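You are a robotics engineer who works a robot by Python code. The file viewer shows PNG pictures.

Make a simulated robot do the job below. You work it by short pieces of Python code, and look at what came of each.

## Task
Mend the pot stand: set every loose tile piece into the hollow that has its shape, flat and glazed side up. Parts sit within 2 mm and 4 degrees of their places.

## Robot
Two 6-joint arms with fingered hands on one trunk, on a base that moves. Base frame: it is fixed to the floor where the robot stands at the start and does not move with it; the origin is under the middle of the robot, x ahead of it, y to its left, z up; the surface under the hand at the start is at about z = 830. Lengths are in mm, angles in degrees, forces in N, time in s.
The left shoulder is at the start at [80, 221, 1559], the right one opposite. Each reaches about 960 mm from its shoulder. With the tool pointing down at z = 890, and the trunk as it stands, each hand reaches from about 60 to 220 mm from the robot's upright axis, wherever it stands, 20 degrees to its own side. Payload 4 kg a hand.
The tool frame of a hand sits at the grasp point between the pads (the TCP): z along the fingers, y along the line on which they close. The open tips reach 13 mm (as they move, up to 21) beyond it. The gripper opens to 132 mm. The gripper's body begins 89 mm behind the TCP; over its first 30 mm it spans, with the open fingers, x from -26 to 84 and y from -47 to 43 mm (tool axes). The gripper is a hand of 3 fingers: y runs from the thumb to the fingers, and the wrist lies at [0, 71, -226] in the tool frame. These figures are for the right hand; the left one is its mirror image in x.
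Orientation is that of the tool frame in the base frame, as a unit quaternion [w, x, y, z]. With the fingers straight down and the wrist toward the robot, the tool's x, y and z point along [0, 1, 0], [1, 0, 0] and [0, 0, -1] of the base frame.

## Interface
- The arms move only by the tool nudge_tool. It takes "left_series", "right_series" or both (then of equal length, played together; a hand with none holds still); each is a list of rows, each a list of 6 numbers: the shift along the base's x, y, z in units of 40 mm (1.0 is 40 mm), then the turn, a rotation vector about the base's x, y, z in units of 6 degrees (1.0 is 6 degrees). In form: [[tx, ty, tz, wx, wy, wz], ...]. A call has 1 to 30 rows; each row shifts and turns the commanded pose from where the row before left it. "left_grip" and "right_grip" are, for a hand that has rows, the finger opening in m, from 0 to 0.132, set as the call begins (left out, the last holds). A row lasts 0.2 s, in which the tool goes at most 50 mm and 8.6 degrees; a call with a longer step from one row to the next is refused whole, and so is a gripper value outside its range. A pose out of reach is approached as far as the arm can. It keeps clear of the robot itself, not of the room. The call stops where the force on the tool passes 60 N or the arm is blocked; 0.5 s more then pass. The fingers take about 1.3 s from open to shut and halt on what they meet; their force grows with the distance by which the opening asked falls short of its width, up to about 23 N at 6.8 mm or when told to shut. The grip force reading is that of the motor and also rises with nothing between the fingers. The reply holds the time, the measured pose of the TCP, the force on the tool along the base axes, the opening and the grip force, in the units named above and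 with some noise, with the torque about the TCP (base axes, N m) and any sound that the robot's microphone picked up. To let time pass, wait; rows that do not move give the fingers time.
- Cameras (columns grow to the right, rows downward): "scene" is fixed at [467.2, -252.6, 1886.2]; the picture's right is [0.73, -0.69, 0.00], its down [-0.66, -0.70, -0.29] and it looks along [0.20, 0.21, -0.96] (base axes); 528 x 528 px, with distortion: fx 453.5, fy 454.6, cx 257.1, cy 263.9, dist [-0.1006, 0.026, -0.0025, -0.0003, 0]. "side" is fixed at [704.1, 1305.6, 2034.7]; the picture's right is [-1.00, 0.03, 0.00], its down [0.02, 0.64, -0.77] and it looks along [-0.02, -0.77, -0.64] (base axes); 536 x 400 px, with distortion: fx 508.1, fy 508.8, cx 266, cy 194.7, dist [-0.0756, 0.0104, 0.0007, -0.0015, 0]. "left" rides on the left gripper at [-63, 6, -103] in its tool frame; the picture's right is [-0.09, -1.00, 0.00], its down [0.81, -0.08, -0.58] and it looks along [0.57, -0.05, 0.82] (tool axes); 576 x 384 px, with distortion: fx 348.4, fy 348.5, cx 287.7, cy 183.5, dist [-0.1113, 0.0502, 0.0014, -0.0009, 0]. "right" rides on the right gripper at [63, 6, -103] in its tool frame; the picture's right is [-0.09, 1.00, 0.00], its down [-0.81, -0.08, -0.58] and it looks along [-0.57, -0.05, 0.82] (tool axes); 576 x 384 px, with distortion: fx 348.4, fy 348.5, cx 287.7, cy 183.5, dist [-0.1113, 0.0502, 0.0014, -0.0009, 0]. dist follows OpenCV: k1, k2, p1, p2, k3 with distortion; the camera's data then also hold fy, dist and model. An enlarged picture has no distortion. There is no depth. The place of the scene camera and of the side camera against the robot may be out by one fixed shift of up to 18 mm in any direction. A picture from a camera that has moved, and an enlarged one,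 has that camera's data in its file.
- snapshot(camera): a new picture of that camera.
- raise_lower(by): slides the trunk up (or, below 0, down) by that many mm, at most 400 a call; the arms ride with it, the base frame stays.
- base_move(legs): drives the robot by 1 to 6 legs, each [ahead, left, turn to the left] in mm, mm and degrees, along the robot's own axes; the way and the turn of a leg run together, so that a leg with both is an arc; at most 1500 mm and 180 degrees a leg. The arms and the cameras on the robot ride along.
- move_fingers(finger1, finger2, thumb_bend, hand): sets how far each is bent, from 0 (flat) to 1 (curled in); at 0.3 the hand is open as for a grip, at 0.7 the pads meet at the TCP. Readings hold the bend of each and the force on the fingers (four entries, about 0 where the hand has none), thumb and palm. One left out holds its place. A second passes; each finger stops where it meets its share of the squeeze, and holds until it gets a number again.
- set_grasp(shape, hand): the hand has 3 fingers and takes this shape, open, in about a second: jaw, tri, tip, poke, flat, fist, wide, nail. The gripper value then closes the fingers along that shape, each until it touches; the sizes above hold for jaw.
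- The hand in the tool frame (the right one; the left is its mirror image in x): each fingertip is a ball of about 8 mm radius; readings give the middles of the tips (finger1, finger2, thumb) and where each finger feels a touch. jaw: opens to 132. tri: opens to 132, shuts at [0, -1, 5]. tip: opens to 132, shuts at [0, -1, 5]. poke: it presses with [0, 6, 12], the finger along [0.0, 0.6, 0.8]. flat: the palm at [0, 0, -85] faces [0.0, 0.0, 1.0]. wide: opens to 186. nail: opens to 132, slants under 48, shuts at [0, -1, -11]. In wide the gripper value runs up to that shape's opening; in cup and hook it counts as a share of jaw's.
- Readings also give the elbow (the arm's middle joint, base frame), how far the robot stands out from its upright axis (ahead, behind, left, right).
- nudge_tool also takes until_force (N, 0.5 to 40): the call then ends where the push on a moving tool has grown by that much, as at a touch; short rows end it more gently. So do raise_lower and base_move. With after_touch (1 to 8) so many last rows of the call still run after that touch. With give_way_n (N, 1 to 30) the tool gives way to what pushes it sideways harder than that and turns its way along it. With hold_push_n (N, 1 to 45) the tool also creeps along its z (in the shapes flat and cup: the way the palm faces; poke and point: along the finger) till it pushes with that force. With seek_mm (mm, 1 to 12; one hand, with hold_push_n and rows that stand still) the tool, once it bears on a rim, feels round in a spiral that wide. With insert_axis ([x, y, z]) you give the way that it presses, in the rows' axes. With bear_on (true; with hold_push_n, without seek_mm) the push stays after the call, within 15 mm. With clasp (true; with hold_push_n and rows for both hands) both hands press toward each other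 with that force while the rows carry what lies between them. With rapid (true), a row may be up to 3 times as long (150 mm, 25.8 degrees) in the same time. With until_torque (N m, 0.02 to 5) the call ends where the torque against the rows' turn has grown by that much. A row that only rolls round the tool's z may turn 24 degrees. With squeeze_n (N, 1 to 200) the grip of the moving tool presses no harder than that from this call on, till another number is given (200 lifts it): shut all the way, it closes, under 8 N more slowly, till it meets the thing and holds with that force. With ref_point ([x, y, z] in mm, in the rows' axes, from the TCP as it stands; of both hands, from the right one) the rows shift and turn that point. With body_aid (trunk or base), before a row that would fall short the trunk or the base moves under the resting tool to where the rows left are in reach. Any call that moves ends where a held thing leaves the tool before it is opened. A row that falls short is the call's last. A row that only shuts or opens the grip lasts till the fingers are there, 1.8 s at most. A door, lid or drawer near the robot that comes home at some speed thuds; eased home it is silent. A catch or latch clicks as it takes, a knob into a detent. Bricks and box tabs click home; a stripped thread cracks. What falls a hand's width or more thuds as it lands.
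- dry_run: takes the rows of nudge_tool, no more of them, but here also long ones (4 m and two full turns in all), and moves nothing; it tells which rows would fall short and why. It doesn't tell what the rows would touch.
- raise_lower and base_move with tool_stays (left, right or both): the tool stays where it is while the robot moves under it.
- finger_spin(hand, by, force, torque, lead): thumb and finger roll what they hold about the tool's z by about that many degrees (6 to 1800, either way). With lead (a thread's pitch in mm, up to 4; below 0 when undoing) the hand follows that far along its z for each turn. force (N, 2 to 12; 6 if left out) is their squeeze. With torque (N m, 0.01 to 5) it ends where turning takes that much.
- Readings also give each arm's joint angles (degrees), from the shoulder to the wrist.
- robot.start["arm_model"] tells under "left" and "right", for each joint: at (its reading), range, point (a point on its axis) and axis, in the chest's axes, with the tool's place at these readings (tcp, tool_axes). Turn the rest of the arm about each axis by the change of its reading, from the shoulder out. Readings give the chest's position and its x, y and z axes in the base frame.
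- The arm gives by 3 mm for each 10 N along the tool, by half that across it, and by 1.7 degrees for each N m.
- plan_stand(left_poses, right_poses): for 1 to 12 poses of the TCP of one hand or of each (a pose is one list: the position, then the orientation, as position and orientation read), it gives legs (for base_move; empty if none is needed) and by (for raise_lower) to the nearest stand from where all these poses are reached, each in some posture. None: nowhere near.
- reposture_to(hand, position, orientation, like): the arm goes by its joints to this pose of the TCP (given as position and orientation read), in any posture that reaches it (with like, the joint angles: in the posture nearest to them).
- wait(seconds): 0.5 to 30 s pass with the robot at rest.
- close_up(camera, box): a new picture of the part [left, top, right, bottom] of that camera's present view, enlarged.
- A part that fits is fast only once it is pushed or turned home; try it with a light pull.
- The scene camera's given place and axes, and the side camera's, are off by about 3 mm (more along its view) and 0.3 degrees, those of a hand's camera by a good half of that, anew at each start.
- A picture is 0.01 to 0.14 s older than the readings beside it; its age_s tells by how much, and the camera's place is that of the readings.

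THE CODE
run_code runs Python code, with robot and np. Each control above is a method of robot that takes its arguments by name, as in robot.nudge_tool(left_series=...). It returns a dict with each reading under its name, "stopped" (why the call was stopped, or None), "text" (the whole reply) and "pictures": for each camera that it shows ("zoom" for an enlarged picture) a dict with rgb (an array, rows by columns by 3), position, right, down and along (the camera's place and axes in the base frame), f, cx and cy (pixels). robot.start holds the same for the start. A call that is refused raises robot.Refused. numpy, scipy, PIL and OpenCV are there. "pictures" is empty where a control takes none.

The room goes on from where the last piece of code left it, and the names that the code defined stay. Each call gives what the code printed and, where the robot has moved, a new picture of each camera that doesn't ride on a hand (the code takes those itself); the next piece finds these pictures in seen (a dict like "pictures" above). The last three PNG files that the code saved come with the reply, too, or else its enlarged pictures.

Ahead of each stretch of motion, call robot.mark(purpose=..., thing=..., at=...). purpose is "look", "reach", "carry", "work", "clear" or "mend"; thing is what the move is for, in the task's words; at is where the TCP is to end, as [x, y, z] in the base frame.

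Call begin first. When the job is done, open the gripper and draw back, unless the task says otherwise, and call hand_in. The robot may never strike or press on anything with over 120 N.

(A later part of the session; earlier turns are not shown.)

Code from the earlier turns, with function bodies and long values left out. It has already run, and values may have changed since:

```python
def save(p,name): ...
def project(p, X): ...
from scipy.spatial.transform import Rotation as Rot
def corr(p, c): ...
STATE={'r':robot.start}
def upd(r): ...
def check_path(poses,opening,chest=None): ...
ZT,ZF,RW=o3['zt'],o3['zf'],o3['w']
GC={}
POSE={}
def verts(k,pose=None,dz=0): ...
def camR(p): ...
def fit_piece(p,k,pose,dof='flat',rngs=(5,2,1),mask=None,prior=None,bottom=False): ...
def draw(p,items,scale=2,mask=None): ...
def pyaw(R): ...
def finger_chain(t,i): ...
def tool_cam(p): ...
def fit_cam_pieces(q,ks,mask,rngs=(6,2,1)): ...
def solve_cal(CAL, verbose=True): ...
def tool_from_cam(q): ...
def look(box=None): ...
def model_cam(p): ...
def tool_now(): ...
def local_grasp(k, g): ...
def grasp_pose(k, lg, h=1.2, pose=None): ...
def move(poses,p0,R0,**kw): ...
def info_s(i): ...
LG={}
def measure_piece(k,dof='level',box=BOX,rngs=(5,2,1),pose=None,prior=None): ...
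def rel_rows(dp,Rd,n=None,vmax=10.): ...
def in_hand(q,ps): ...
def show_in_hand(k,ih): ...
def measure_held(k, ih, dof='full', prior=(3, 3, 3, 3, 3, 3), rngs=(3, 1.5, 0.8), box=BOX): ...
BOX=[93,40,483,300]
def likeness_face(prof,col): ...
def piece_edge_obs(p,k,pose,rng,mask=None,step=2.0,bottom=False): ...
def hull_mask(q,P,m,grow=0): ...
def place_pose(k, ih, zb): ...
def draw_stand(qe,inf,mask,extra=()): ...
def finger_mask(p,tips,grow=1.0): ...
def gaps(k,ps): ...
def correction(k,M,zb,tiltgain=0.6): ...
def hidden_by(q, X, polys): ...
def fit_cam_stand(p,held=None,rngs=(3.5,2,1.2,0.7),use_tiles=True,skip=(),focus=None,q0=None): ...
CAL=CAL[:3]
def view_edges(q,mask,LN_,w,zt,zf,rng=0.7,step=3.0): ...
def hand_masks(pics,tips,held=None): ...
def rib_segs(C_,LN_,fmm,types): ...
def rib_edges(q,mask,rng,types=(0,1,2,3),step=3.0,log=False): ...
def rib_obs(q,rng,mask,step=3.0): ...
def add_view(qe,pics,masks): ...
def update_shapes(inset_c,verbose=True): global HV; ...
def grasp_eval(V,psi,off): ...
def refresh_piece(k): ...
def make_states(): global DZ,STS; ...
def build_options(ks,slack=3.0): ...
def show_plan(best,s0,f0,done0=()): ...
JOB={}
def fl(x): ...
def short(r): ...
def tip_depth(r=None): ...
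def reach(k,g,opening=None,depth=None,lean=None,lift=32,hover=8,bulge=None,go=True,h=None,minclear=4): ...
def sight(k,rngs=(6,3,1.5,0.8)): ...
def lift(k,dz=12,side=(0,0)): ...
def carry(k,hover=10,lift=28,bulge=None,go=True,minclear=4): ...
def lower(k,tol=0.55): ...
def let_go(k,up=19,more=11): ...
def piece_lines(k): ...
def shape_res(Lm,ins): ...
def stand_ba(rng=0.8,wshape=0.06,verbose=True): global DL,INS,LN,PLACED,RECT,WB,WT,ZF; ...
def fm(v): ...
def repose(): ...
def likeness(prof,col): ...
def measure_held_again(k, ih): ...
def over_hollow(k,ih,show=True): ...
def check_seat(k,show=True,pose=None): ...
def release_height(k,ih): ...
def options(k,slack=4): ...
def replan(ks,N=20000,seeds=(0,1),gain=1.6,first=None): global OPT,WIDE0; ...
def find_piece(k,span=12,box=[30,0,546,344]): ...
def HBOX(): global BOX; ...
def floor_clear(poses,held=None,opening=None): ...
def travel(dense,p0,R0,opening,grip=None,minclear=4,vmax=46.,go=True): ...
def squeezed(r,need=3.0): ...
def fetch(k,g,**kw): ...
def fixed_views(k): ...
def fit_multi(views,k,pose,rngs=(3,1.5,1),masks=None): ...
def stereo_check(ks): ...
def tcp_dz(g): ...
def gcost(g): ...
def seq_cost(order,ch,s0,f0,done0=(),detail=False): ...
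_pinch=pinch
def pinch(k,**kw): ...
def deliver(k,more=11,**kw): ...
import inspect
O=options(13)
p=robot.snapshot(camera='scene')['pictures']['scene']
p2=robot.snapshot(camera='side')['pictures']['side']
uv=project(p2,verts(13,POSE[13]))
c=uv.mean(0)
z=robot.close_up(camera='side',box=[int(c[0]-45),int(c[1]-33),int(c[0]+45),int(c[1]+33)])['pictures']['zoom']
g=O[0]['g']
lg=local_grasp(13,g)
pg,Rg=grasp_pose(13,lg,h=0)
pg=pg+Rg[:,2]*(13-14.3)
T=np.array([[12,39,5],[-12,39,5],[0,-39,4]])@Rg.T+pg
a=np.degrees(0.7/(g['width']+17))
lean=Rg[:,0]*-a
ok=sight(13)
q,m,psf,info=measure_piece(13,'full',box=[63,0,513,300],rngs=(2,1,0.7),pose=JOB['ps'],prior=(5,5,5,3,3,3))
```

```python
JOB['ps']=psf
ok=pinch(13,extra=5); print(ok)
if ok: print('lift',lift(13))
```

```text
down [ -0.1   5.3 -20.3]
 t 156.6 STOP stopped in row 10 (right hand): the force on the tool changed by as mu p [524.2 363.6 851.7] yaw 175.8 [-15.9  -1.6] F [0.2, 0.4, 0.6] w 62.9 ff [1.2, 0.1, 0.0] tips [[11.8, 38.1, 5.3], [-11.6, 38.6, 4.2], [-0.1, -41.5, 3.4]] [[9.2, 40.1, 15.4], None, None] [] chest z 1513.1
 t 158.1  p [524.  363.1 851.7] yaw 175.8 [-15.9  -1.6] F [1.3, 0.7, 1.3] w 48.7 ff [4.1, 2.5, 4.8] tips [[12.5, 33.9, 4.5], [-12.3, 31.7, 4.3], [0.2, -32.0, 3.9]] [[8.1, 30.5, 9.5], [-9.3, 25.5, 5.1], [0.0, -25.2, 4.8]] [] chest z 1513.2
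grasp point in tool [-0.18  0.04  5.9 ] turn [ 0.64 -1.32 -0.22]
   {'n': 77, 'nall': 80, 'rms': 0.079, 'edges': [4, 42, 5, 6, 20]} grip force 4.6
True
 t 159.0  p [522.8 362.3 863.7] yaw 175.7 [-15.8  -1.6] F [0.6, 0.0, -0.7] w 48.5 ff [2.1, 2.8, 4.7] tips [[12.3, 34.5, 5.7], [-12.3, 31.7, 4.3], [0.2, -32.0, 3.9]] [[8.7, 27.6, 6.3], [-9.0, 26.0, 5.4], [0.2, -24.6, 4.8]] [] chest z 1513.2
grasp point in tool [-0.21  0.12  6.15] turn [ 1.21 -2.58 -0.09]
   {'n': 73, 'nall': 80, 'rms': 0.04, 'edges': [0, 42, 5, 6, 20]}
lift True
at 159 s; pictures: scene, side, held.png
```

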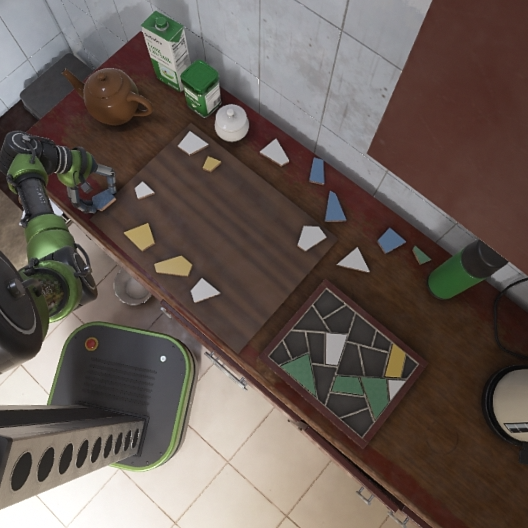

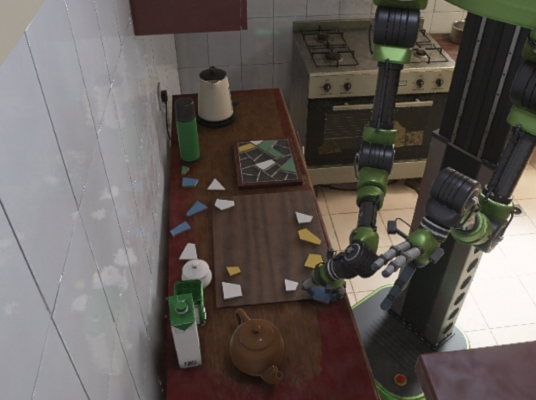

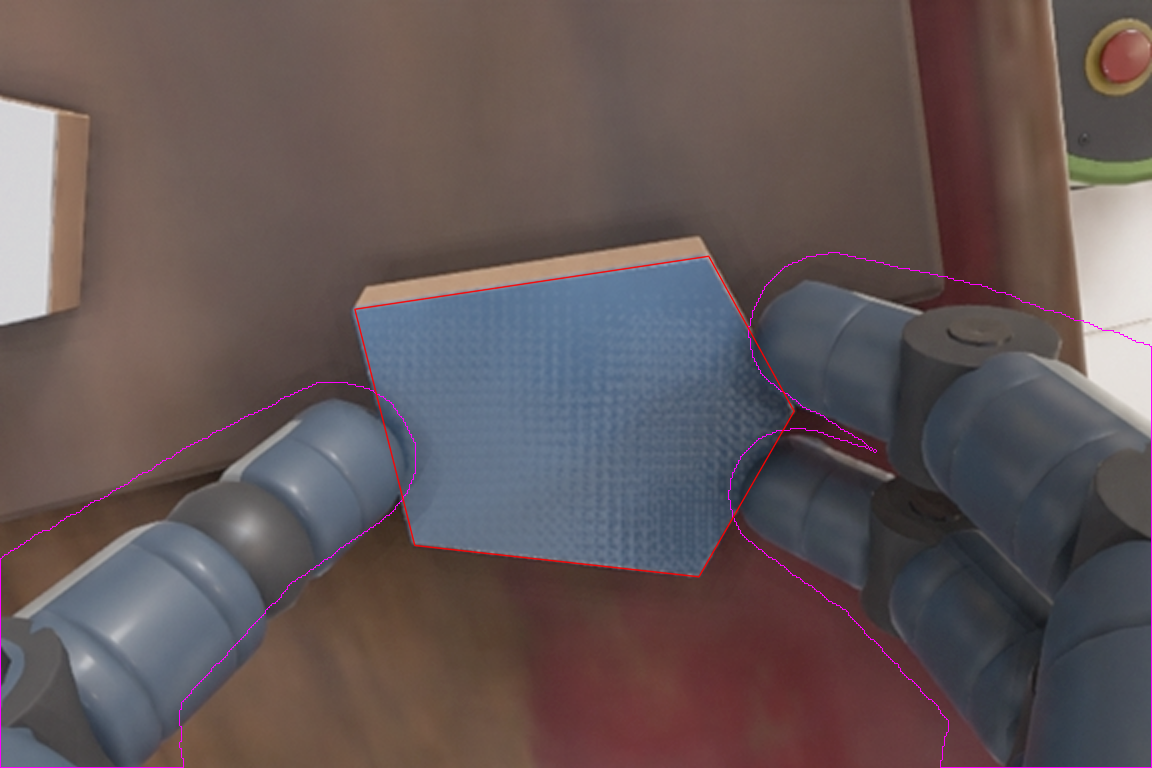

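```python
try:
    deliver(13,lift=30)
except AssertionError as e: print('ASSERT',e)
```

```text
path {'n': 16, 'unreach': 0, 'margins': array([ 50.,  52.,  40., 119.,  12.,  67.]), 'clear': np.float64(129.8), 'tilt': np.float64(16.0)} heights [13, 24, 27, 28, 28, 29, 29, 30, 30, 31, 31, 32, 26, 24, 19, 8]
 t 162.9  p [ 623.6 -222.3  877.9] yaw 68.6 [2.  2.3] F [0.4, 0.6, 0.5] w 48.3 ff [2.2, 2.6, 4.0] tips [[12.3, 34.5, 5.7], [-12.3, 31.7, 4.3], [0.2, -32.0, 3.9]] [[8.8, 27.9, 6.5], [-8.9, 25.6, 3.9], [-0.2, -25.2, 6.2]] [] chest z 1513.5
   in hand [-0.3 -0.2  6.4] 80 80 0.075 | stand 487 447 108 0.119 [-1.37 -0.34  0.58] | over hollow [ 1.68  1.45 11.24] [ 1.7 -0.3  0.7] gaps [ 3.6  2.5 -0.1 -1.   1. ]
 release at 3.0 [-0.2, -0.6, 3.0]
 t 163.8 STOP stopped in row 2 (right hand): the held thing left the tool; the comma p [ 623.1 -221.3  876.5] yaw 68.6 [1.7 2.2] F [0.2, 0.1, -0.4] w 28.4 ff [0.0, 0.0, 0.0] tips [[12.5, 25.5, 5.8], [-11.9, 22.8, 6.3], [-0.1, -23.3, 4.1]]  [] chest z 1513.5
   (free fit of the held piece) {'n': 1, 'rms': 9, 'edges': 0}
   in hand [-0.3 -0.2  6.4] 5 None 9 | stand 473 422 131 0.118 [-1.16 -0.81  0.04] | over hollow [ 1.44  1.27 10.58] [ 1.5 -0.2  0.6] gaps [ 3.4  2.4  0.2 -0.6  1.1]
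 t 166.3  p [ 621.4 -224.   870.3] yaw 68.1 [1.7 2.3] F [-0.1, -0.8, -0.6] w 0.0 ff [0.0, 0.0, 0.0] tips [[11.6, 4.9, 4.7], [-11.7, 4.7, 5.6], [0.7, -4.0, 3.2]]  [] chest z 1513.5
   (free fit of the held piece) {'n': 24, 'nall': 24, 'rms': 0.085, 'edges': [0, 21, 3, 0, 0]}
   in hand [-1.3  0.1 14. ] 33 33 0.018 | stand 376 345 141 0.136 [-0.11 -0.13  0.76] | over hollow [-0.23  0.19 -3.9 ] [ 0.  -1.1  0.5] gaps [1.6 1.4 1.3 1.4 1.6]
least gap 1.34
 t 168.5  p [ 621.3 -223.5  889.9] yaw 68.1 [1.7 2.3] F [0.2, -0.4, -0.4] w 15.0 ff [0.0, 0.0, 0.0] tips [[12.0, 14.9, 4.4], [-12.5, 15.3, 4.7], [0.7, -15.8, 4.0]]  [] chest z 1513.5
  stand 501 451 143 0.12 | free fit corner heights [ 0.6  1.8  0.8 -0.2 -0.7] {'n': 45, 'nall': 45, 'rms': 0.03, 'edges': [9, 21, 6, 0, 9]}
  flat fit [ 0.2  -0.08] 0.52 gaps [1.45 1.68 1.62 1.4  1.25] 36 45 0.122 CHECK
at 168 s; pictures: scene, side, over.png, seat.png
```

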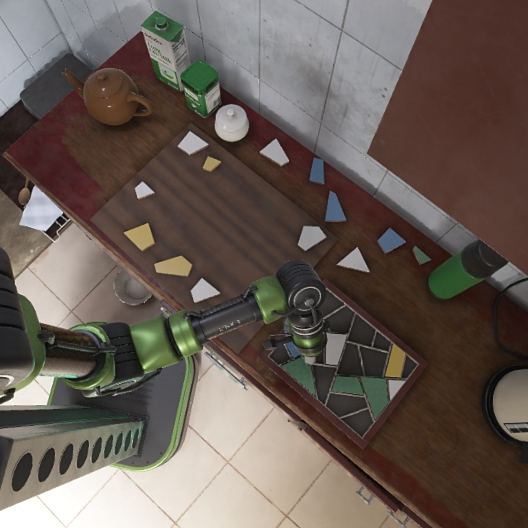

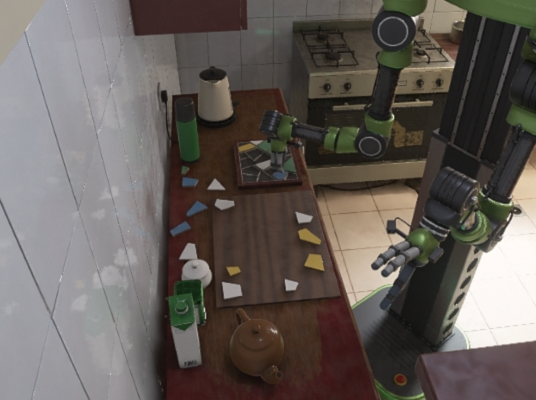

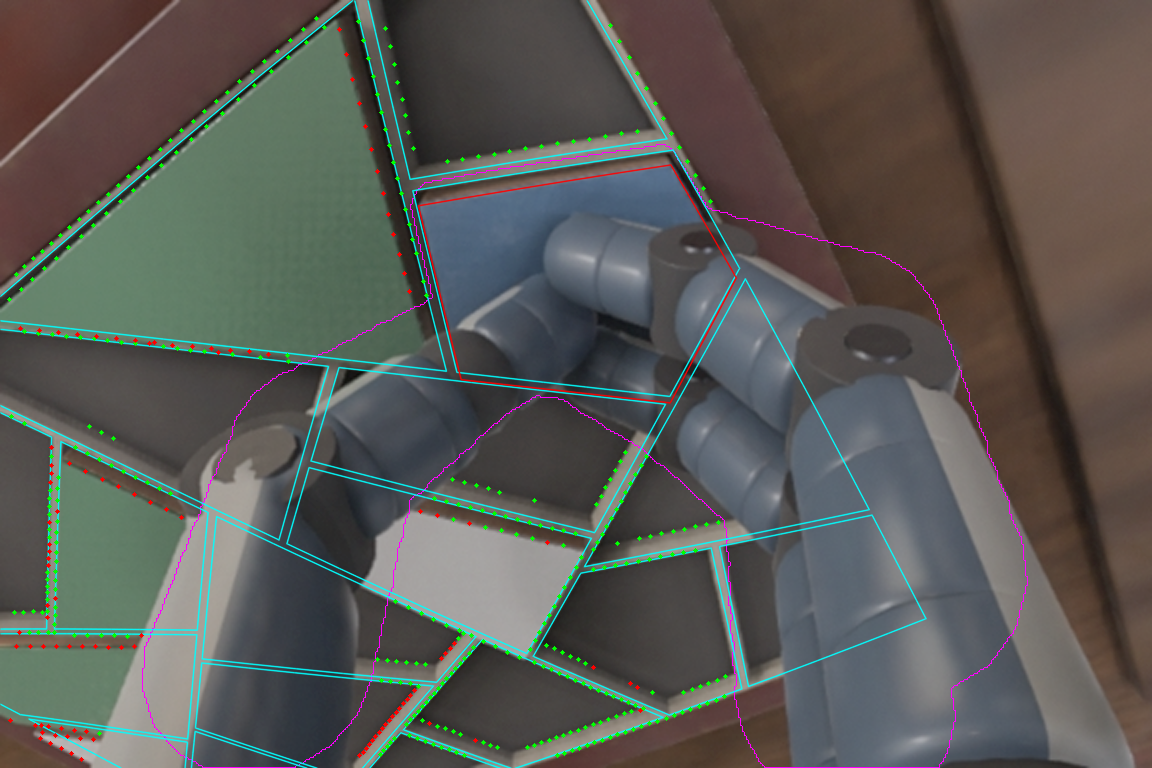

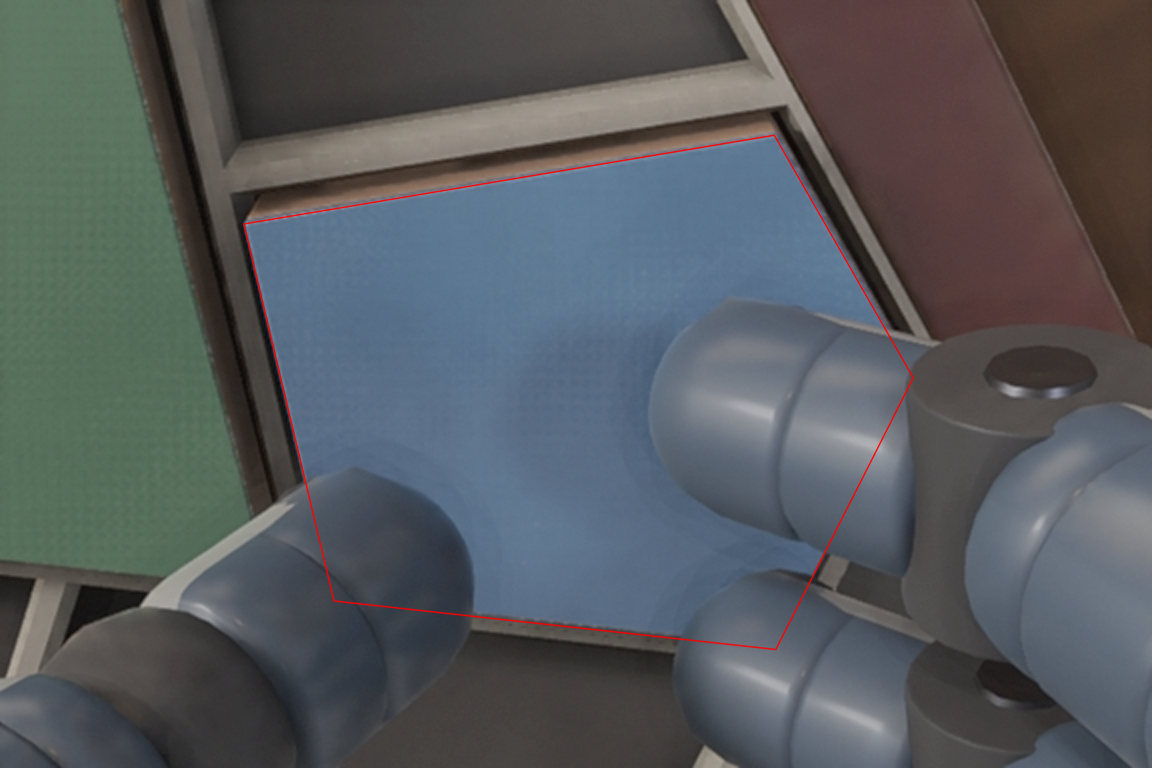

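```python
MISHAPS=['P13 blue five-sided slipped out of the fingers about 1 cm above its hollow and dropped into it']
def bite(k,ih,r=None):
    # how far each ball's middle stands above the piece's top face (small is good)
    T=np.array((r or STATE['r'])['right_fingertips']); t,R=ih; n=R[:,2]; out=[]
    for i,c in enumerate(T):
        x,y=c[0],c[1]-np.sign(c[1]-T[:,1].mean())*7; out.append(t[2]-(n[0]*(x-t[0])+n[1]*(y-t[1]))/n[2]-c[2])
    return np.round(out,1)
class Slip(Exception): pass
_upd0=upd
def upd(r):
    _upd0(r)
    if r.get('stopped') and 'left the tool' in r['stopped']: short(r); raise Slip(r['stopped'])
    return r
_lift0=lift
def lift(k,**kw):
    print(' bite at the pinch',bite(k,JOB['ih'])); ok=_lift0(k,**kw); b=bite(k,JOB['ih']); print(' bite',b); return ok and (STATE['r']['right_shape']!='jaw' or b.max()<2.2)
print('P13 bite at pinch',bite(13,JOB['ih0f'],dict(right_fingertips=[[12.5, 33.9, 4.5], [-12.3, 31.7, 4.3], [0.2, -32.0, 3.9]])))
stereo_check([13])
O=options(0)
```

```text
P13 bite at pinch [2.  1.6 1.7]
13 offset [-0.47 -0.16] yaw 0.8 corner heights [-0.1  0.4  0.9  0.6  0.1] [[8, 9, 0, 0, 0], [6, 21, 11, 12, 12]]
#0 F psi -172 off -3.0 t0 f1 w53 dy-0.4 mg7 c1.7 cl15 phi 146->-27 A 1258-1543 1513-1513 B 1258-1588 - [1, 8]
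#1 F psi -174 off -2.0 t2 f3 w53 dy-1.3 mg8 c2.4 cl14 phi 144->-29 A 1258-1543 1513-1513 B 1258-1588 - [1, 8]
#2 F psi -178 off 0.0 t6 f7 w53 dy-3.0 mg8 c4.1 cl10 phi 140->-33 A 1258-1543 1513-1513 B 1258-1588 - [1, 8]
at 168 s; pictures: stereo.png
```

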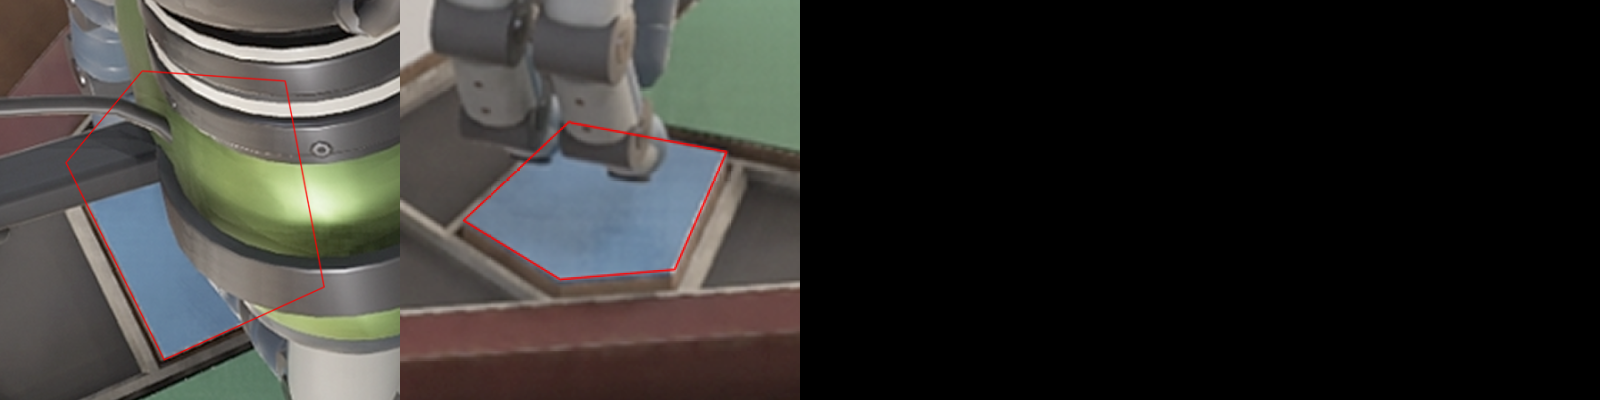

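```python
g=O[0]['g']
try:
    ok=fetch(0,g); print(ok)
except AssertionError as e: print('ASSERT',e)
```

```text
path {'n': 17, 'unreach': 0, 'margins': array([ 54.,  60.,  48., 124.,  20.,  37.]), 'clear': np.float64(7.8), 'tilt': np.float64(2.8)} heights [20, 21, 21, 28, 28, 28, 28, 28, 28, 28, 28, 28, 28, 27, 25, 18, 6]
 t 172.3  p [787.6 328.2 869.8] yaw -172.0 [-0.1  0.9] F [-0.5, -0.4, -0.1] w 63.3 ff [0.0, 0.0, 0.0] tips [[11.6, 40.3, 5.1], [-11.8, 39.4, 5.0], [0.0, -41.1, 4.2]]  [] chest z 1514.7
 piece moved by [ 0.8  2.4 -1.1] 0.1 {'n': 127, 'nall': 127, 'rms': 0.045, 'edges': [31, 52, 19, 25]}
 down [  0.8   4.9 -17.1]
 t 174.6 STOP stopped in row 9 (right hand): the force on the tool changed by as muc p [788.1 336.2 851.4] yaw -172.1 [0.  0.6] F [0.0, -0.7, 0.4] w 63.4 ff [0.0, 0.0, 0.8] tips [[11.6, 40.3, 5.1], [-11.8, 39.4, 5.0], [0.0, -41.1, 4.2]] [None, None, [1.2, -44.7, 13.9]] [] chest z 1514.7
 t 176.1  p [788.1 335.  852.3] yaw -172.0 [0.1 0.7] F [1.8, 0.6, 0.7] w 49.2 ff [2.4, 2.0, 6.1] tips [[12.1, 31.6, 5.4], [-12.3, 31.8, 4.4], [0.0, -34.2, 3.9]] [[11.3, 25.6, 5.4], [-12.1, 26.2, 6.8], [0.0, -29.5, 8.7]] [] chest z 1514.7
grasp point in tool [ 1.78 -1.3   6.12] turn [ 0.62 -0.24  0.29]
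   {'n': 103, 'nall': 103, 'rms': 0.016, 'edges': [22, 52, 4, 25]} grip force 4.6
 bite at the pinch [1.  1.9 1.9]
 t 177.7  p [788.5 333.8 864.1] yaw -172.0 [0.2 0.7] F [-0.1, -0.2, -0.8] w 48.9 ff [2.5, 2.4, 4.8] tips [[12.1, 31.6, 5.4], [-12.3, 31.8, 4.4], [0.0, -34.2, 3.9]] [[11.3, 26.2, 5.7], [-12.4, 25.9, 5.7], [-0.5, -27.0, 5.4]] [] chest z 1514.7
grasp point in tool [ 1.74 -1.27  6.37] turn [ 0.3  -0.55  0.19]
   {'n': 103, 'nall': 103, 'rms': 0.016, 'edges': [22, 52, 4, 25]}
 bite [1.2 2.  2.3]
lift ok False
False
at 178 s; pictures: scene, side, sight.png, held.png
```

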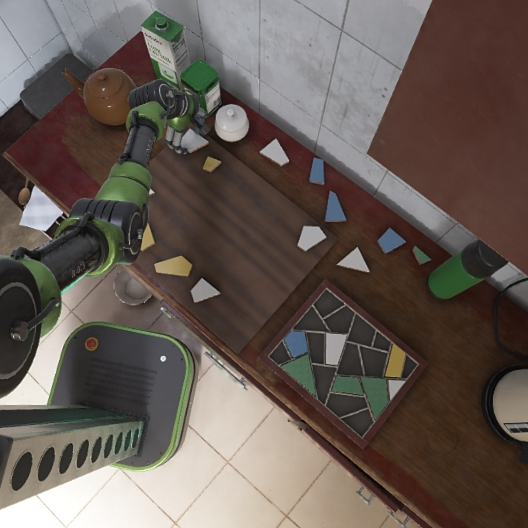

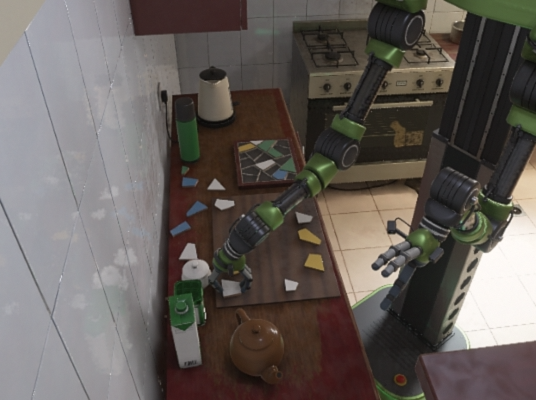

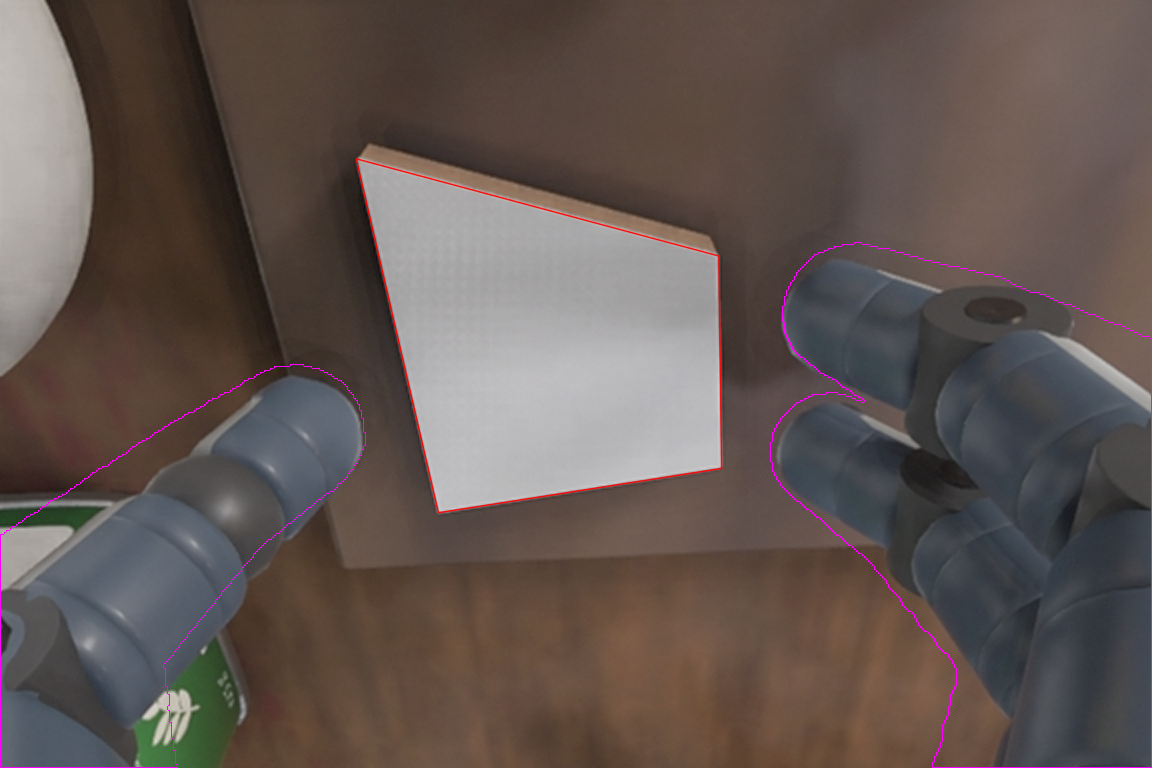

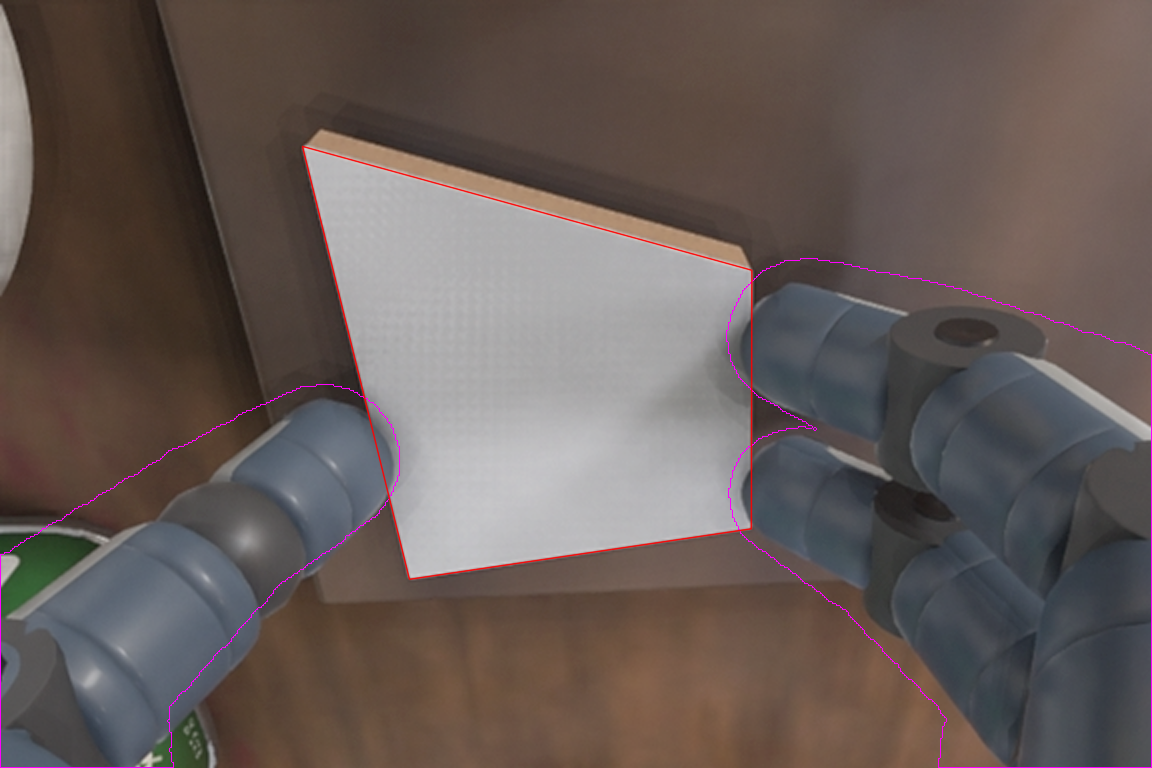

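```python
print(len(CAL))
for i,(pic,qe,(p,R)) in enumerate(CAL):
    pt,Rt=tool_from_cam(qe); d=[np.linalg.norm(pt[:2]-GC[k]) for k in range(20)]; k=int(np.argmin(d))
    if d[k]>15 or k not in LG: print(i,'-'); continue
    best=None
    for z in np.arange(ZT+3,ZT+26,2.):
        ps,info=fit_piece(qe,k,(np.r_[GC[k],z],np.eye(3)),'full',rngs=(4,2,1),prior=(3,3,5,3,3,3))
        if best is None or info['n']>best[1]['n']: best=(ps,info)
    ps,info=best; ih=(Rt.T@(ps[0]-pt),Rt.T@ps[1]); c=ih[1]@np.r_[LG[k]['c'],0]+ih[0]
    print(i,k,np.round(c,2),np.round(ih[1][:2,2]*57.3,1),info['n'],info.get('nall'),'w',round(LG[k]['w']),'S' if LG[k]['g']['straddle'] else 'F',np.round(LG[k]['g']['ang']))
tq,m,ih,info=measure_held(0,JOB['ih'],box=BOX); show_in_hand(0,ih); print(bite(0,ih))
```

```text
17
0 -
1 -
2 -
3 11 [-1.68 -0.81 -9.25] [-1.6 -0.4] 81 86 w 33 F [-0. -0. -1.]
4 11 [-1.07  0.62 14.01] [-0.6 -0.8] 95 95 w 33 F [-0. -0. -1.]
5 7 [-0.43 -1.67 -9.43] [ 0.  -0.7] 74 79 w 35 F [3. 3. 0.]
6 7 [ 0.19 -2.38 12.35] [ 0.  -0.4] 90 90 w 35 F [3. 3. 0.]
7 18 [-1.42 -1.46 -9.03] [1.1 0.2] 44 53 w 21 S [ 43. -53.   0.]
8 18 [-1.41 -1.14 17.78] [1.1 0.8] 66 66 w 21 S [ 43. -53.   0.]
9 12 [-1.06 -1.53  6.9 ] [-1.9  1.1] 102 112 w 73 S [ 73. -67.   3.]
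10 12 [ 0.68 -0.76 29.1 ] [-4.6  3.3] 126 126 w 73 S [ 73. -67.   3.]
11 10 [ 0.06 -2.    6.59] [-0.9  0.8] 87 94 w 75 S [ 53. -68.  -0.]
12 10 [ 1.37 -1.75 28.8 ] [-2.1  1.1] 118 118 w 75 S [ 53. -68.  -0.]
13 17 [-1.59 -1.44  6.14] [-0.9 -0.2] 85 92 w 68 F [2. 2. 1.]
14 17 [-2.04 -2.37 28.78] [-0.9  0.1] 78 86 w 68 F [2. 2. 1.]
15 13 [-0.16 -0.37  6.28] [ 2.2 -0.7] 67 70 w 51 S [ 27. -27.  -1.]
16 13 [-2.16 -0.66 33.41] [0.7 1.6] 56 58 w 51 S [ 27. -27.  -1.]
grasp point in tool [ 1.74 -1.28  6.38] turn [ 0.29 -0.56  0.19]
[1.2 2.  2.3]
at 178 s; pictures: 438_zoom.png
```

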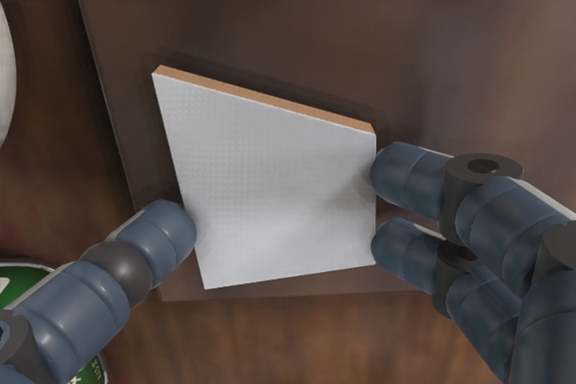

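```python
def lift(k,**kw):
    print(' bite at the pinch',bite(k,JOB['ih'])); ok=_lift0(k,**kw); b=bite(k,JOB['ih']); print(' bite',b); return ok and (STATE['r']['right_shape']!='jaw' or b.max()<3.1)
try:
    print(carry(0,hover=11,lift=34,go=False))
except AssertionError as e: print('ASSERT',e)
else:
    deliver(0,lift=34)
```

```text
path {'n': 36, 'unreach': 0, 'margins': array([ 34.,  72.,  36., 125.,   3.,  37.]), 'clear': np.float64(4.6), 'tilt': np.float64(25.1)} heights [19, 30, 34, 36, 36, 37, 37, 37, 37, 37, 37, 37, 37, 37, 37, 34, 31, 29, 27, 25, 24, 24, 24, 24, 19, 19, 18, 18, 19, 19, 19, 18, 16, 16, 16, 7]
 rapid 11.0 28
every row is in reach
right fingertips at the last pose, as now bent (base frame): [[769.0, -334.0, 874.0], [748.0, -344.0, 874.0], [730.0, -279.0, 875.0]]
 path {'n': 36, 'unreach': 0, 'margins': array([ 34.,  72.,  36., 125.,   3.,  37.]), 'clear': np.float64(4.6), 'tilt': np.float64(25.1)} heights [19, 30, 34, 36, 36, 37, 37, 37, 37, 37, 37, 37, 37, 37, 37, 34, 31, 29, 27, 25, 24, 24, 24, 24, 19, 19, 18, 18, 19, 19, 19, 18, 16, 16, 16, 7]
 rapid 11.0 28
 t 184.4  p [ 747.  -310.8  879. ] yaw -64.3 [-0.4 -0.4] F [0.3, -0.9, -0.7] w 48.6 ff [2.2, 2.2, 4.3] tips [[12.1, 31.6, 5.4], [-12.3, 31.8, 4.4], [1.0, -32.5, 3.5]] [[10.1, 26.1, 6.1], [-11.8, 26.1, 6.5], [-0.4, -27.7, 6.7]] [] chest z 1513.1
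   in hand [ 1.7 -0.9  6.6] 96 99 0.023 | stand 356 351 145 0.183 [-1.75  1.36  1.12] | over hollow [ 2.92  1.07 12.18] [-0.2 -0.5 -0.4] gaps [ 1.8 -1.7  1.1  4.6]
 release at -0.6 [-0.6, -0.6, -0.6]
 t 185.4  p [ 742.3 -310.5  867.9] yaw -63.8 [-0.1 -0.1] F [-0.2, -0.1, 0.4] w 48.6 ff [2.3, 2.1, 4.2] tips [[12.1, 31.6, 5.4], [-12.3, 31.8, 4.4], [1.0, -32.5, 3.5]] [[11.1, 26.3, 7.3], [-12.4, 25.9, 5.4], [0.3, -27.5, 6.8]] [] chest z 1513.1
   in hand [ 1.7 -1.1  6.7] 100 100 0.037 | stand 362 369 144 0.179 [-0.84  1.41  0.47] | over hollow [-0.08  0.77  1.09] [0.2 0.  0.1] gaps [0.8 1.6 2.3 1.9]
 t 186.4  p [ 742.9 -311.4  866.1] yaw -63.8 [-0.1 -0.1] F [0.7, 0.2, -1.3] w 48.6 ff [2.4, 2.1, 4.2] tips [[12.1, 31.6, 5.4], [-12.3, 31.8, 4.4], [1.0, -32.5, 3.5]] [[11.1, 25.3, 6.5], [-11.9, 26.2, 6.0], [0.2, -25.8, 6.4]] [] chest z 1513.1
   in hand [ 1.6 -1.1  6.8] 100 100 0.05 | stand 370 371 144 0.168 [-0.72  3.03  0.72] | over hollow [-0.31  0.39 -0.04] [ 0.3  0.1 -0. ] gaps [1.1 1.9 2.2 1.6]
least gap 1.1
 t 188.7  p [ 743.2 -311.2  886.3] yaw -63.8 [-0.1 -0.1] F [-0.1, -0.7, 0.2] w 61.7 ff [0.0, 0.0, 0.0] tips [[12.4, 38.8, 4.7], [-11.8, 40.5, 4.7], [-0.6, -40.3, 3.6]]  [] chest z 1513.1
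  stand 416 452 159 0.179 | free fit corner heights [-0.2 -0.1 -0.1 -0.1] {'n': 92, 'nall': 92, 'rms': 0.022, 'edges': [31, 26, 19, 16]}
  flat fit [-0.52  0.1 ] 0.03 gaps [1.31 2.14 1.96 1.24] 97 97 0.039 SEATED
at 189 s; pictures: scene, side, over.png, seat.png
```

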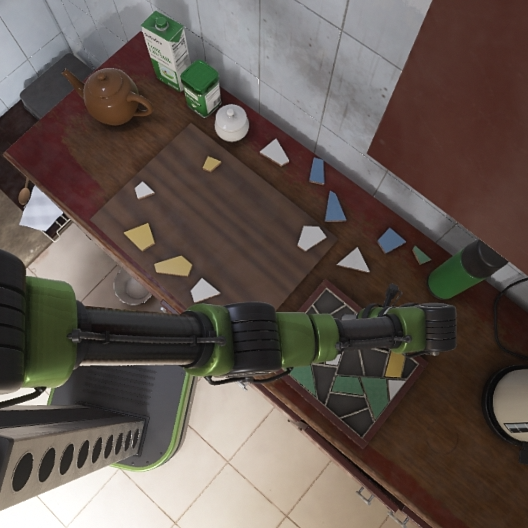

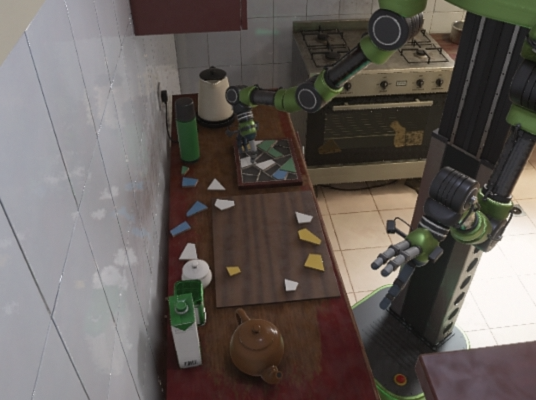

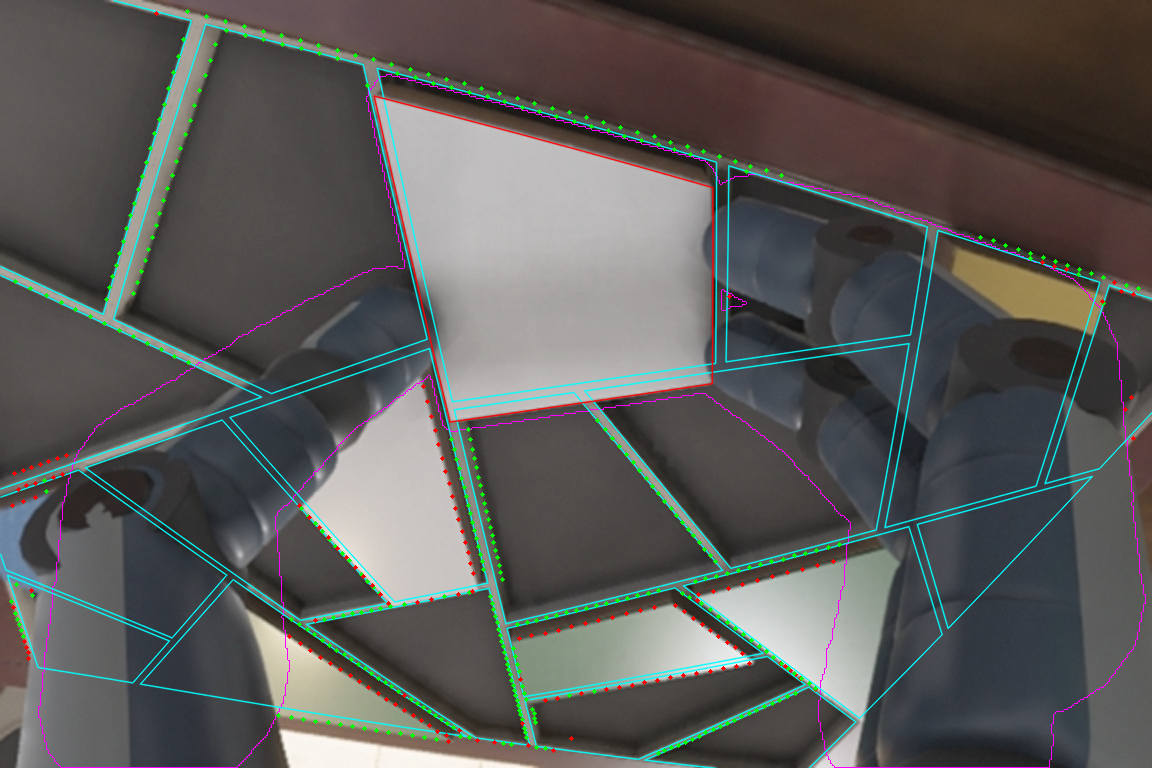

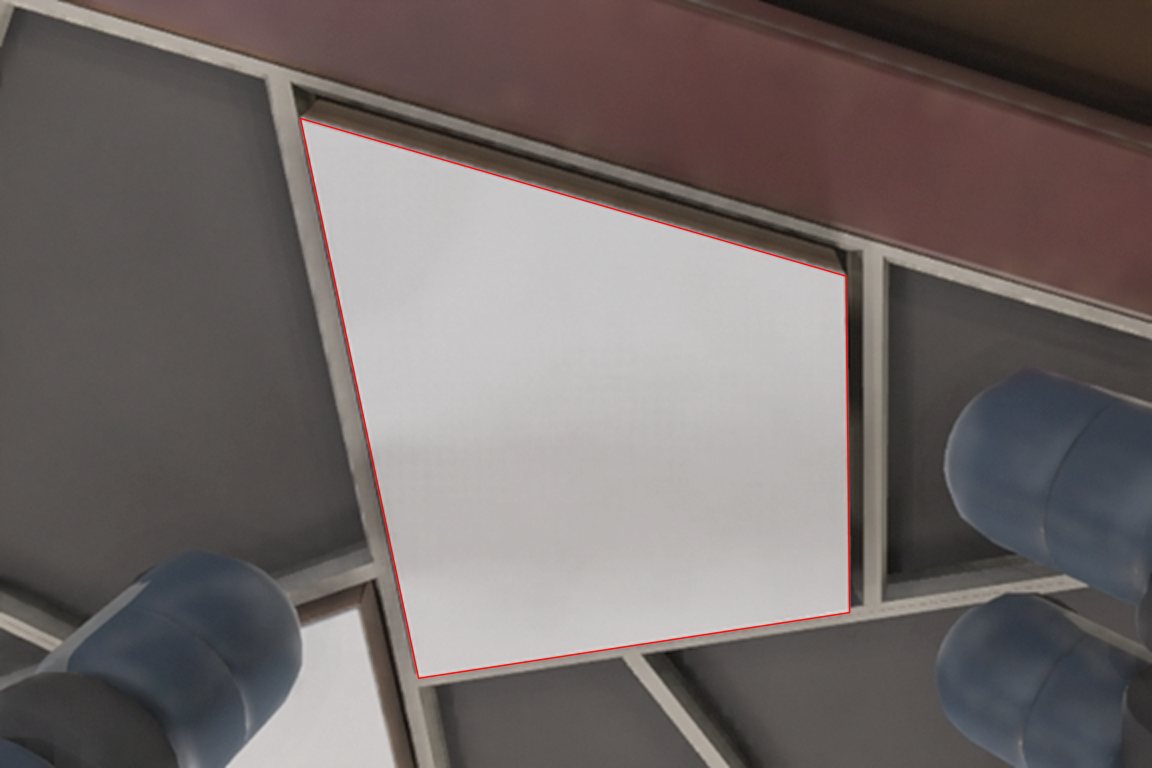

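```python
src=inspect.getsource(lower).replace("0.7*(M['inf']['ribs']+M['inf']['tiles'])","0.6*M['inf']['ribs']+0.2*M['inf']['tiles']"); LOWER_SRC=src; exec(src)
for k in (9,8,16,15,14,2,5):
    print('--',k); O=options(k)
```

```text
-- 9
#0 S psi 32 off 0.0 t1 f1 w44 dy0.1 mg10 c1.1 cl58 phi 42->58 A 1423-1423 1498-1588 B - 1438-1588 [3, 5]
#1 S psi 36 off -1.0 t3 f4 w45 dy-1.9 mg8 c2.7 cl60 phi 46->62 A 1423-1423 1483-1588 B 1363-1378 1423-1588 [3, 5]
#2 S psi 156 off -5.0 t3 f7 w52 dy-1.4 mg9 c5.0 cl122 phi 169->-167 A 1438-1573 1393-1588 B - 1258-1588 [5, 13]
#3 S psi 154 off -4.0 t5 f5 w52 dy-0.9 mg10 c5.0 cl123 phi 167->-169 A 1348-1573 1483-1588 B - 1258-1588 [5, 13]
#4 S psi -92 off 6.0 t2 f8 w51 dy0.7 mg9 c5.0 cl66 phi -70->-49 A 1348-1453 1528-1588 B 1333-1393 1528-1573 [3, 8]
#5 S psi 150 off -2.0 t9 f1 w52 dy-0.1 mg12 c5.0 cl126 phi 163->-174 A 1258-1573 - B 1483-1543 1288-1588 [5, 13]
#6 S psi -88 off 4.0 t6 f4 w51 dy-0.1 mg11 c5.1 cl64 phi -66->-46 A 1363-1453 1543-1588 B 1348-1378 1528-1573 [3, 8]
-- 8
#0 S psi 80 off -2.0 t0 f2 w46 dy-1.0 mg9 c1.7 cl125 phi 76->-66 A 1363-1558 1438-1588 B 1303-1543 1438-1528 [0, 5, 17]
#1 S psi 78 off -2.0 t2 f4 w46 dy-0.1 mg8 c2.3 cl123 phi 74->-68 A 1378-1543 1438-1588 B 1318-1543 1438-1543 [0, 5, 17]
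#2 S psi 84 off -3.0 t4 f4 w47 dy-1.3 mg7 c3.4 cl129 phi 80->-62 A 1348-1558 1453-1588 B 1288-1543 1453-1528 [0, 5, 17]
#3 S psi 74 off 0.0 t6 f8 w47 dy-1.4 mg8 c3.9 cl120 phi 70->-71 A 1393-1543 1408-1588 B 1333-1543 1423-1543 [0, 5, 17]
#4 S psi -62 off 10.0 t0 f7 w52 dy0.6 mg7 c4.0 cl102 phi -53->139 A 1453-1513 1258-1588 B 1453-1483 1258-1588 [0, 5, 9]
#5 S psi -136 off -10.0 t0 f1 w56 dy-3.6 mg6 c4.1 cl147 phi -127->63 A 1258-1588 1453-1588 B 1258-1588 1393-1528 [5, 17]
#6 S psi -60 off 9.0 t2 f5 w52 dy0.9 mg7 c4.1 cl103 phi -51->141 A 1468-1513 1258-1588 B 1468-1468 1258-1588 [0, 5, 9]
#7 S psi -138 off -11.0 t2 f2 w56 dy-1.1 mg7 c4.2 cl150 phi -129->61 A 1258-1588 1453-1573 B 1258-1588 1393-1528 [5, 17]
-- 16
#0 S psi -170 off -1.0 t3 f11 w46 dy-2.8 mg8 c3.9 cl327 phi 178->56 A - 1468-1558 B 1348-1588 1393-1468 [10, 15]
#1 S psi 58 off -1.0 t8 f6 w41 dy0.3 mg8 c4.2 cl299 phi 36->-61 A 1573-1588 1453-1558 B 1513-1588 1408-1468 [15]
#2 S psi 60 off -2.0 t6 f8 w41 dy1.0 mg8 c4.2 cl299 phi 38->-59 A 1573-1588 1453-1558 B 1513-1588 1408-1468 [15]
#3 S psi 64 off -3.0 t2 f12 w41 dy0.4 mg6 c4.2 cl300 phi 42->-56 A 1558-1588 1468-1558 B 1498-1588 1423-1453 [15]
#4 S psi -168 off -3.0 t5 f9 w47 dy-0.1 mg7 c4.2 cl327 phi 180->58 A - 1453-1558 B 1348-1588 1393-1468 [10, 15]
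#5 S psi 54 off 0.0 t12 f2 w42 dy0.8 mg9 c4.6 cl298 phi 33->-65 A 1588-1588 1438-1573 B 1528-1588 1393-1468 [15]
#6 S psi -164 off -4.0 t9 f5 w47 dy-1.0 mg9 c5.0 cl327 phi -175->62 A - 1438-1558 B 1348-1588 1378-1468 [10, 15]
#7 S psi -174 off 0.0 t1 f15 w47 dy-1.7 mg6 c5.7 cl327 phi 172->53 A 1558-1588 1483-1558 B 1348-1588 1408-1468 [10, 15]
-- 15
#0 S psi -34 off -1.0 t8 f6 w80 dy-5.3 mg6 c6.0 cl269 phi -54->-160 A 1513-1588 1258-1588 B 1573-1588 1258-1588 [4, 10]
#1 S psi -32 off -1.0 t6 f4 w80 dy-6.5 mg4 c6.2 cl271 phi -52->-158 A 1528-1588 1258-1588 B 1573-1588 1258-1588 [4, 10]
#2 S psi -38 off -2.0 t12 f10 w81 dy-1.3 mg7 c6.8 cl268 phi -57->-165 A 1498-1588 1333-1588 B 1558-1588 1258-1588 [4, 10]
#3 S psi 120 off 7.0 t4 f11 w76 dy8.0 mg6 c7.0 cl304 phi 73->-9 A 1423-1588 1558-1558 B 1333-1588 - [4, 10, 16]
#4 F psi -128 off 0.0 t13 f13 w41 dy5.5 mg16 c7.1 cl290 phi -153->94 A 1333-1588 1303-1588 B 1333-1588 1258-1573 [7, 16]
#5 S psi 118 off 8.0 t2 f9 w76 dy8.3 mg4 c7.7 cl304 phi 71->-10 A 1438-1588 1558-1558 B 1348-1588 - [4, 10, 16]
#6 F psi 52 off 3.0 t13 f13 w39 dy-5.5 mg7 c7.7 cl268 phi 15->-69 A - 1423-1588 B 1588-1588 1408-1528 [7, 16]
#7 F psi -124 off 0.0 t9 f17 w41 dy7.3 mg14 c7.9 cl291 phi -148->98 A 1333-1588 1288-1588 B 1333-1588 1258-1588 [7, 16]
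-- 14
#0 F psi 80 off 0.0 t1 f11 w59 dy4.5 mg16 c3.4 cl214 phi 25->75 A - 1378-1543 B 1588-1588 1288-1483 [0, 1, 10]
#1 F psi 78 off 0.0 t3 f9 w59 dy3.6 mg15 c3.6 cl213 phi 23->73 A - 1378-1543 B 1588-1588 1303-1468 [0, 1, 10]
#2 F psi 74 off 0.0 t7 f5 w59 dy1.9 mg12 c3.9 cl212 phi 20->69 A - 1393-1543 B 1588-1588 1318-1468 [0, 1, 10]
#3 F psi -100 off 1.0 t11 f1 w59 dy-0.3 mg5 c5.1 cl232 phi -142->-90 A 1258-1588 1288-1573 B 1288-1588 1258-1483 [1, 10]
#4 F psi -102 off 3.0 t9 f3 w58 dy-1.1 mg6 c5.2 cl230 phi -144->-92 A 1258-1588 1273-1573 B 1288-1588 1258-1483 [1, 10]
#5 F psi 84 off 0.0 t3 f15 w59 dy6.2 mg16 c5.2 cl215 phi 28->79 A 1588-1588 1348-1558 B 1573-1588 1273-1483 [0, 1, 10]
#6 F psi -106 off 5.0 t5 f7 w58 dy-2.8 mg5 c5.6 cl228 phi -148->-96 A 1258-1588 1258-1573 B 1303-1588 1258-1498 [1, 10]
#7 F psi -110 off 8.0 t1 f11 w57 dy-4.5 mg5 c5.8 cl225 phi -153->-100 A 1258-1588 1258-1573 B 1303-1588 1258-1498 [1, 10]
-- 2
#0 F psi 88 off 0.0 t10 f1 w69 dy-0.6 mg9 c4.3 cl11 phi 65->-91 A 1273-1318 1303-1588 B 1273-1363 1303-1558 [0, 7]
#1 F psi 84 off 0.0 t6 f5 w69 dy-2.3 mg11 c5.1 cl7 phi 61->-95 A 1288-1303 1288-1588 B 1288-1348 1288-1558 [0, 7]
#2 F psi 92 off 1.0 t14 f3 w69 dy1.1 mg7 c6.0 cl12 phi 69->-87 A 1273-1333 1333-1588 B 1258-1363 1318-1543 [0, 7]
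#3 F psi 80 off 0.0 t2 f9 w69 dy-4.0 mg8 c6.3 cl2 phi 57->-99 A - 1273-1588 B 1303-1333 1258-1558 [0, 7]
#4 F psi 78 off -1.0 t0 f11 w69 dy-4.9 mg7 c7.6 cl-1 phi 56->-101 A - 1258-1588 B 1303-1333 1258-1573 [0, 7]
-- 5
#0 F psi 84 off 0.0 t9 f8 w45 dy-3.5 mg8 c5.1 cl10 phi 93->101 A 1258-1318 1273-1588 B - 1258-1588 [8]
#1 F psi 88 off 0.0 t13 f4 w45 dy-1.8 mg10 c5.4 cl15 phi 97->105 A 1258-1333 1258-1588 B 1258-1273 1258-1588 [8]
#2 F psi 82 off 0.0 t7 f10 w45 dy-4.4 mg7 c5.8 cl8 phi 91->99 A 1258-1318 1288-1588 B - 1258-1588 [8]
#3 F psi 170 off 0.0 t12 f5 w54 dy2.2 mg6 c6.2 cl18 phi -174->-162 A - 1258-1588 B 1258-1393 1258-1588 [9]
#4 F psi 172 off -1.0 t10 f7 w53 dy3.1 mg5 c6.4 cl18 phi -172->-159 A - 1258-1588 B 1258-1393 1258-1588 [9]
#5 F psi 176 off -4.0 t6 f11 w53 dy4.8 mg6 c6.5 cl17 phi -168->-155 A 1318-1453 1258-1588 B 1258-1393 1258-1588 [9]
#6 F psi 78 off 3.0 t3 f14 w44 dy-6.2 mg8 c6.9 cl6 phi 87->94 A 1258-1318 1303-1588 B - 1258-1588 [8]
#7 F psi -180 off -6.0 t2 f15 w52 dy6.6 mg5 c7.4 cl17 phi -164->-151 A 1258-1453 1258-1588 B 1258-1393 1258-1588 [9]
at 189 s; pictures: none, as the robot has not moved
```

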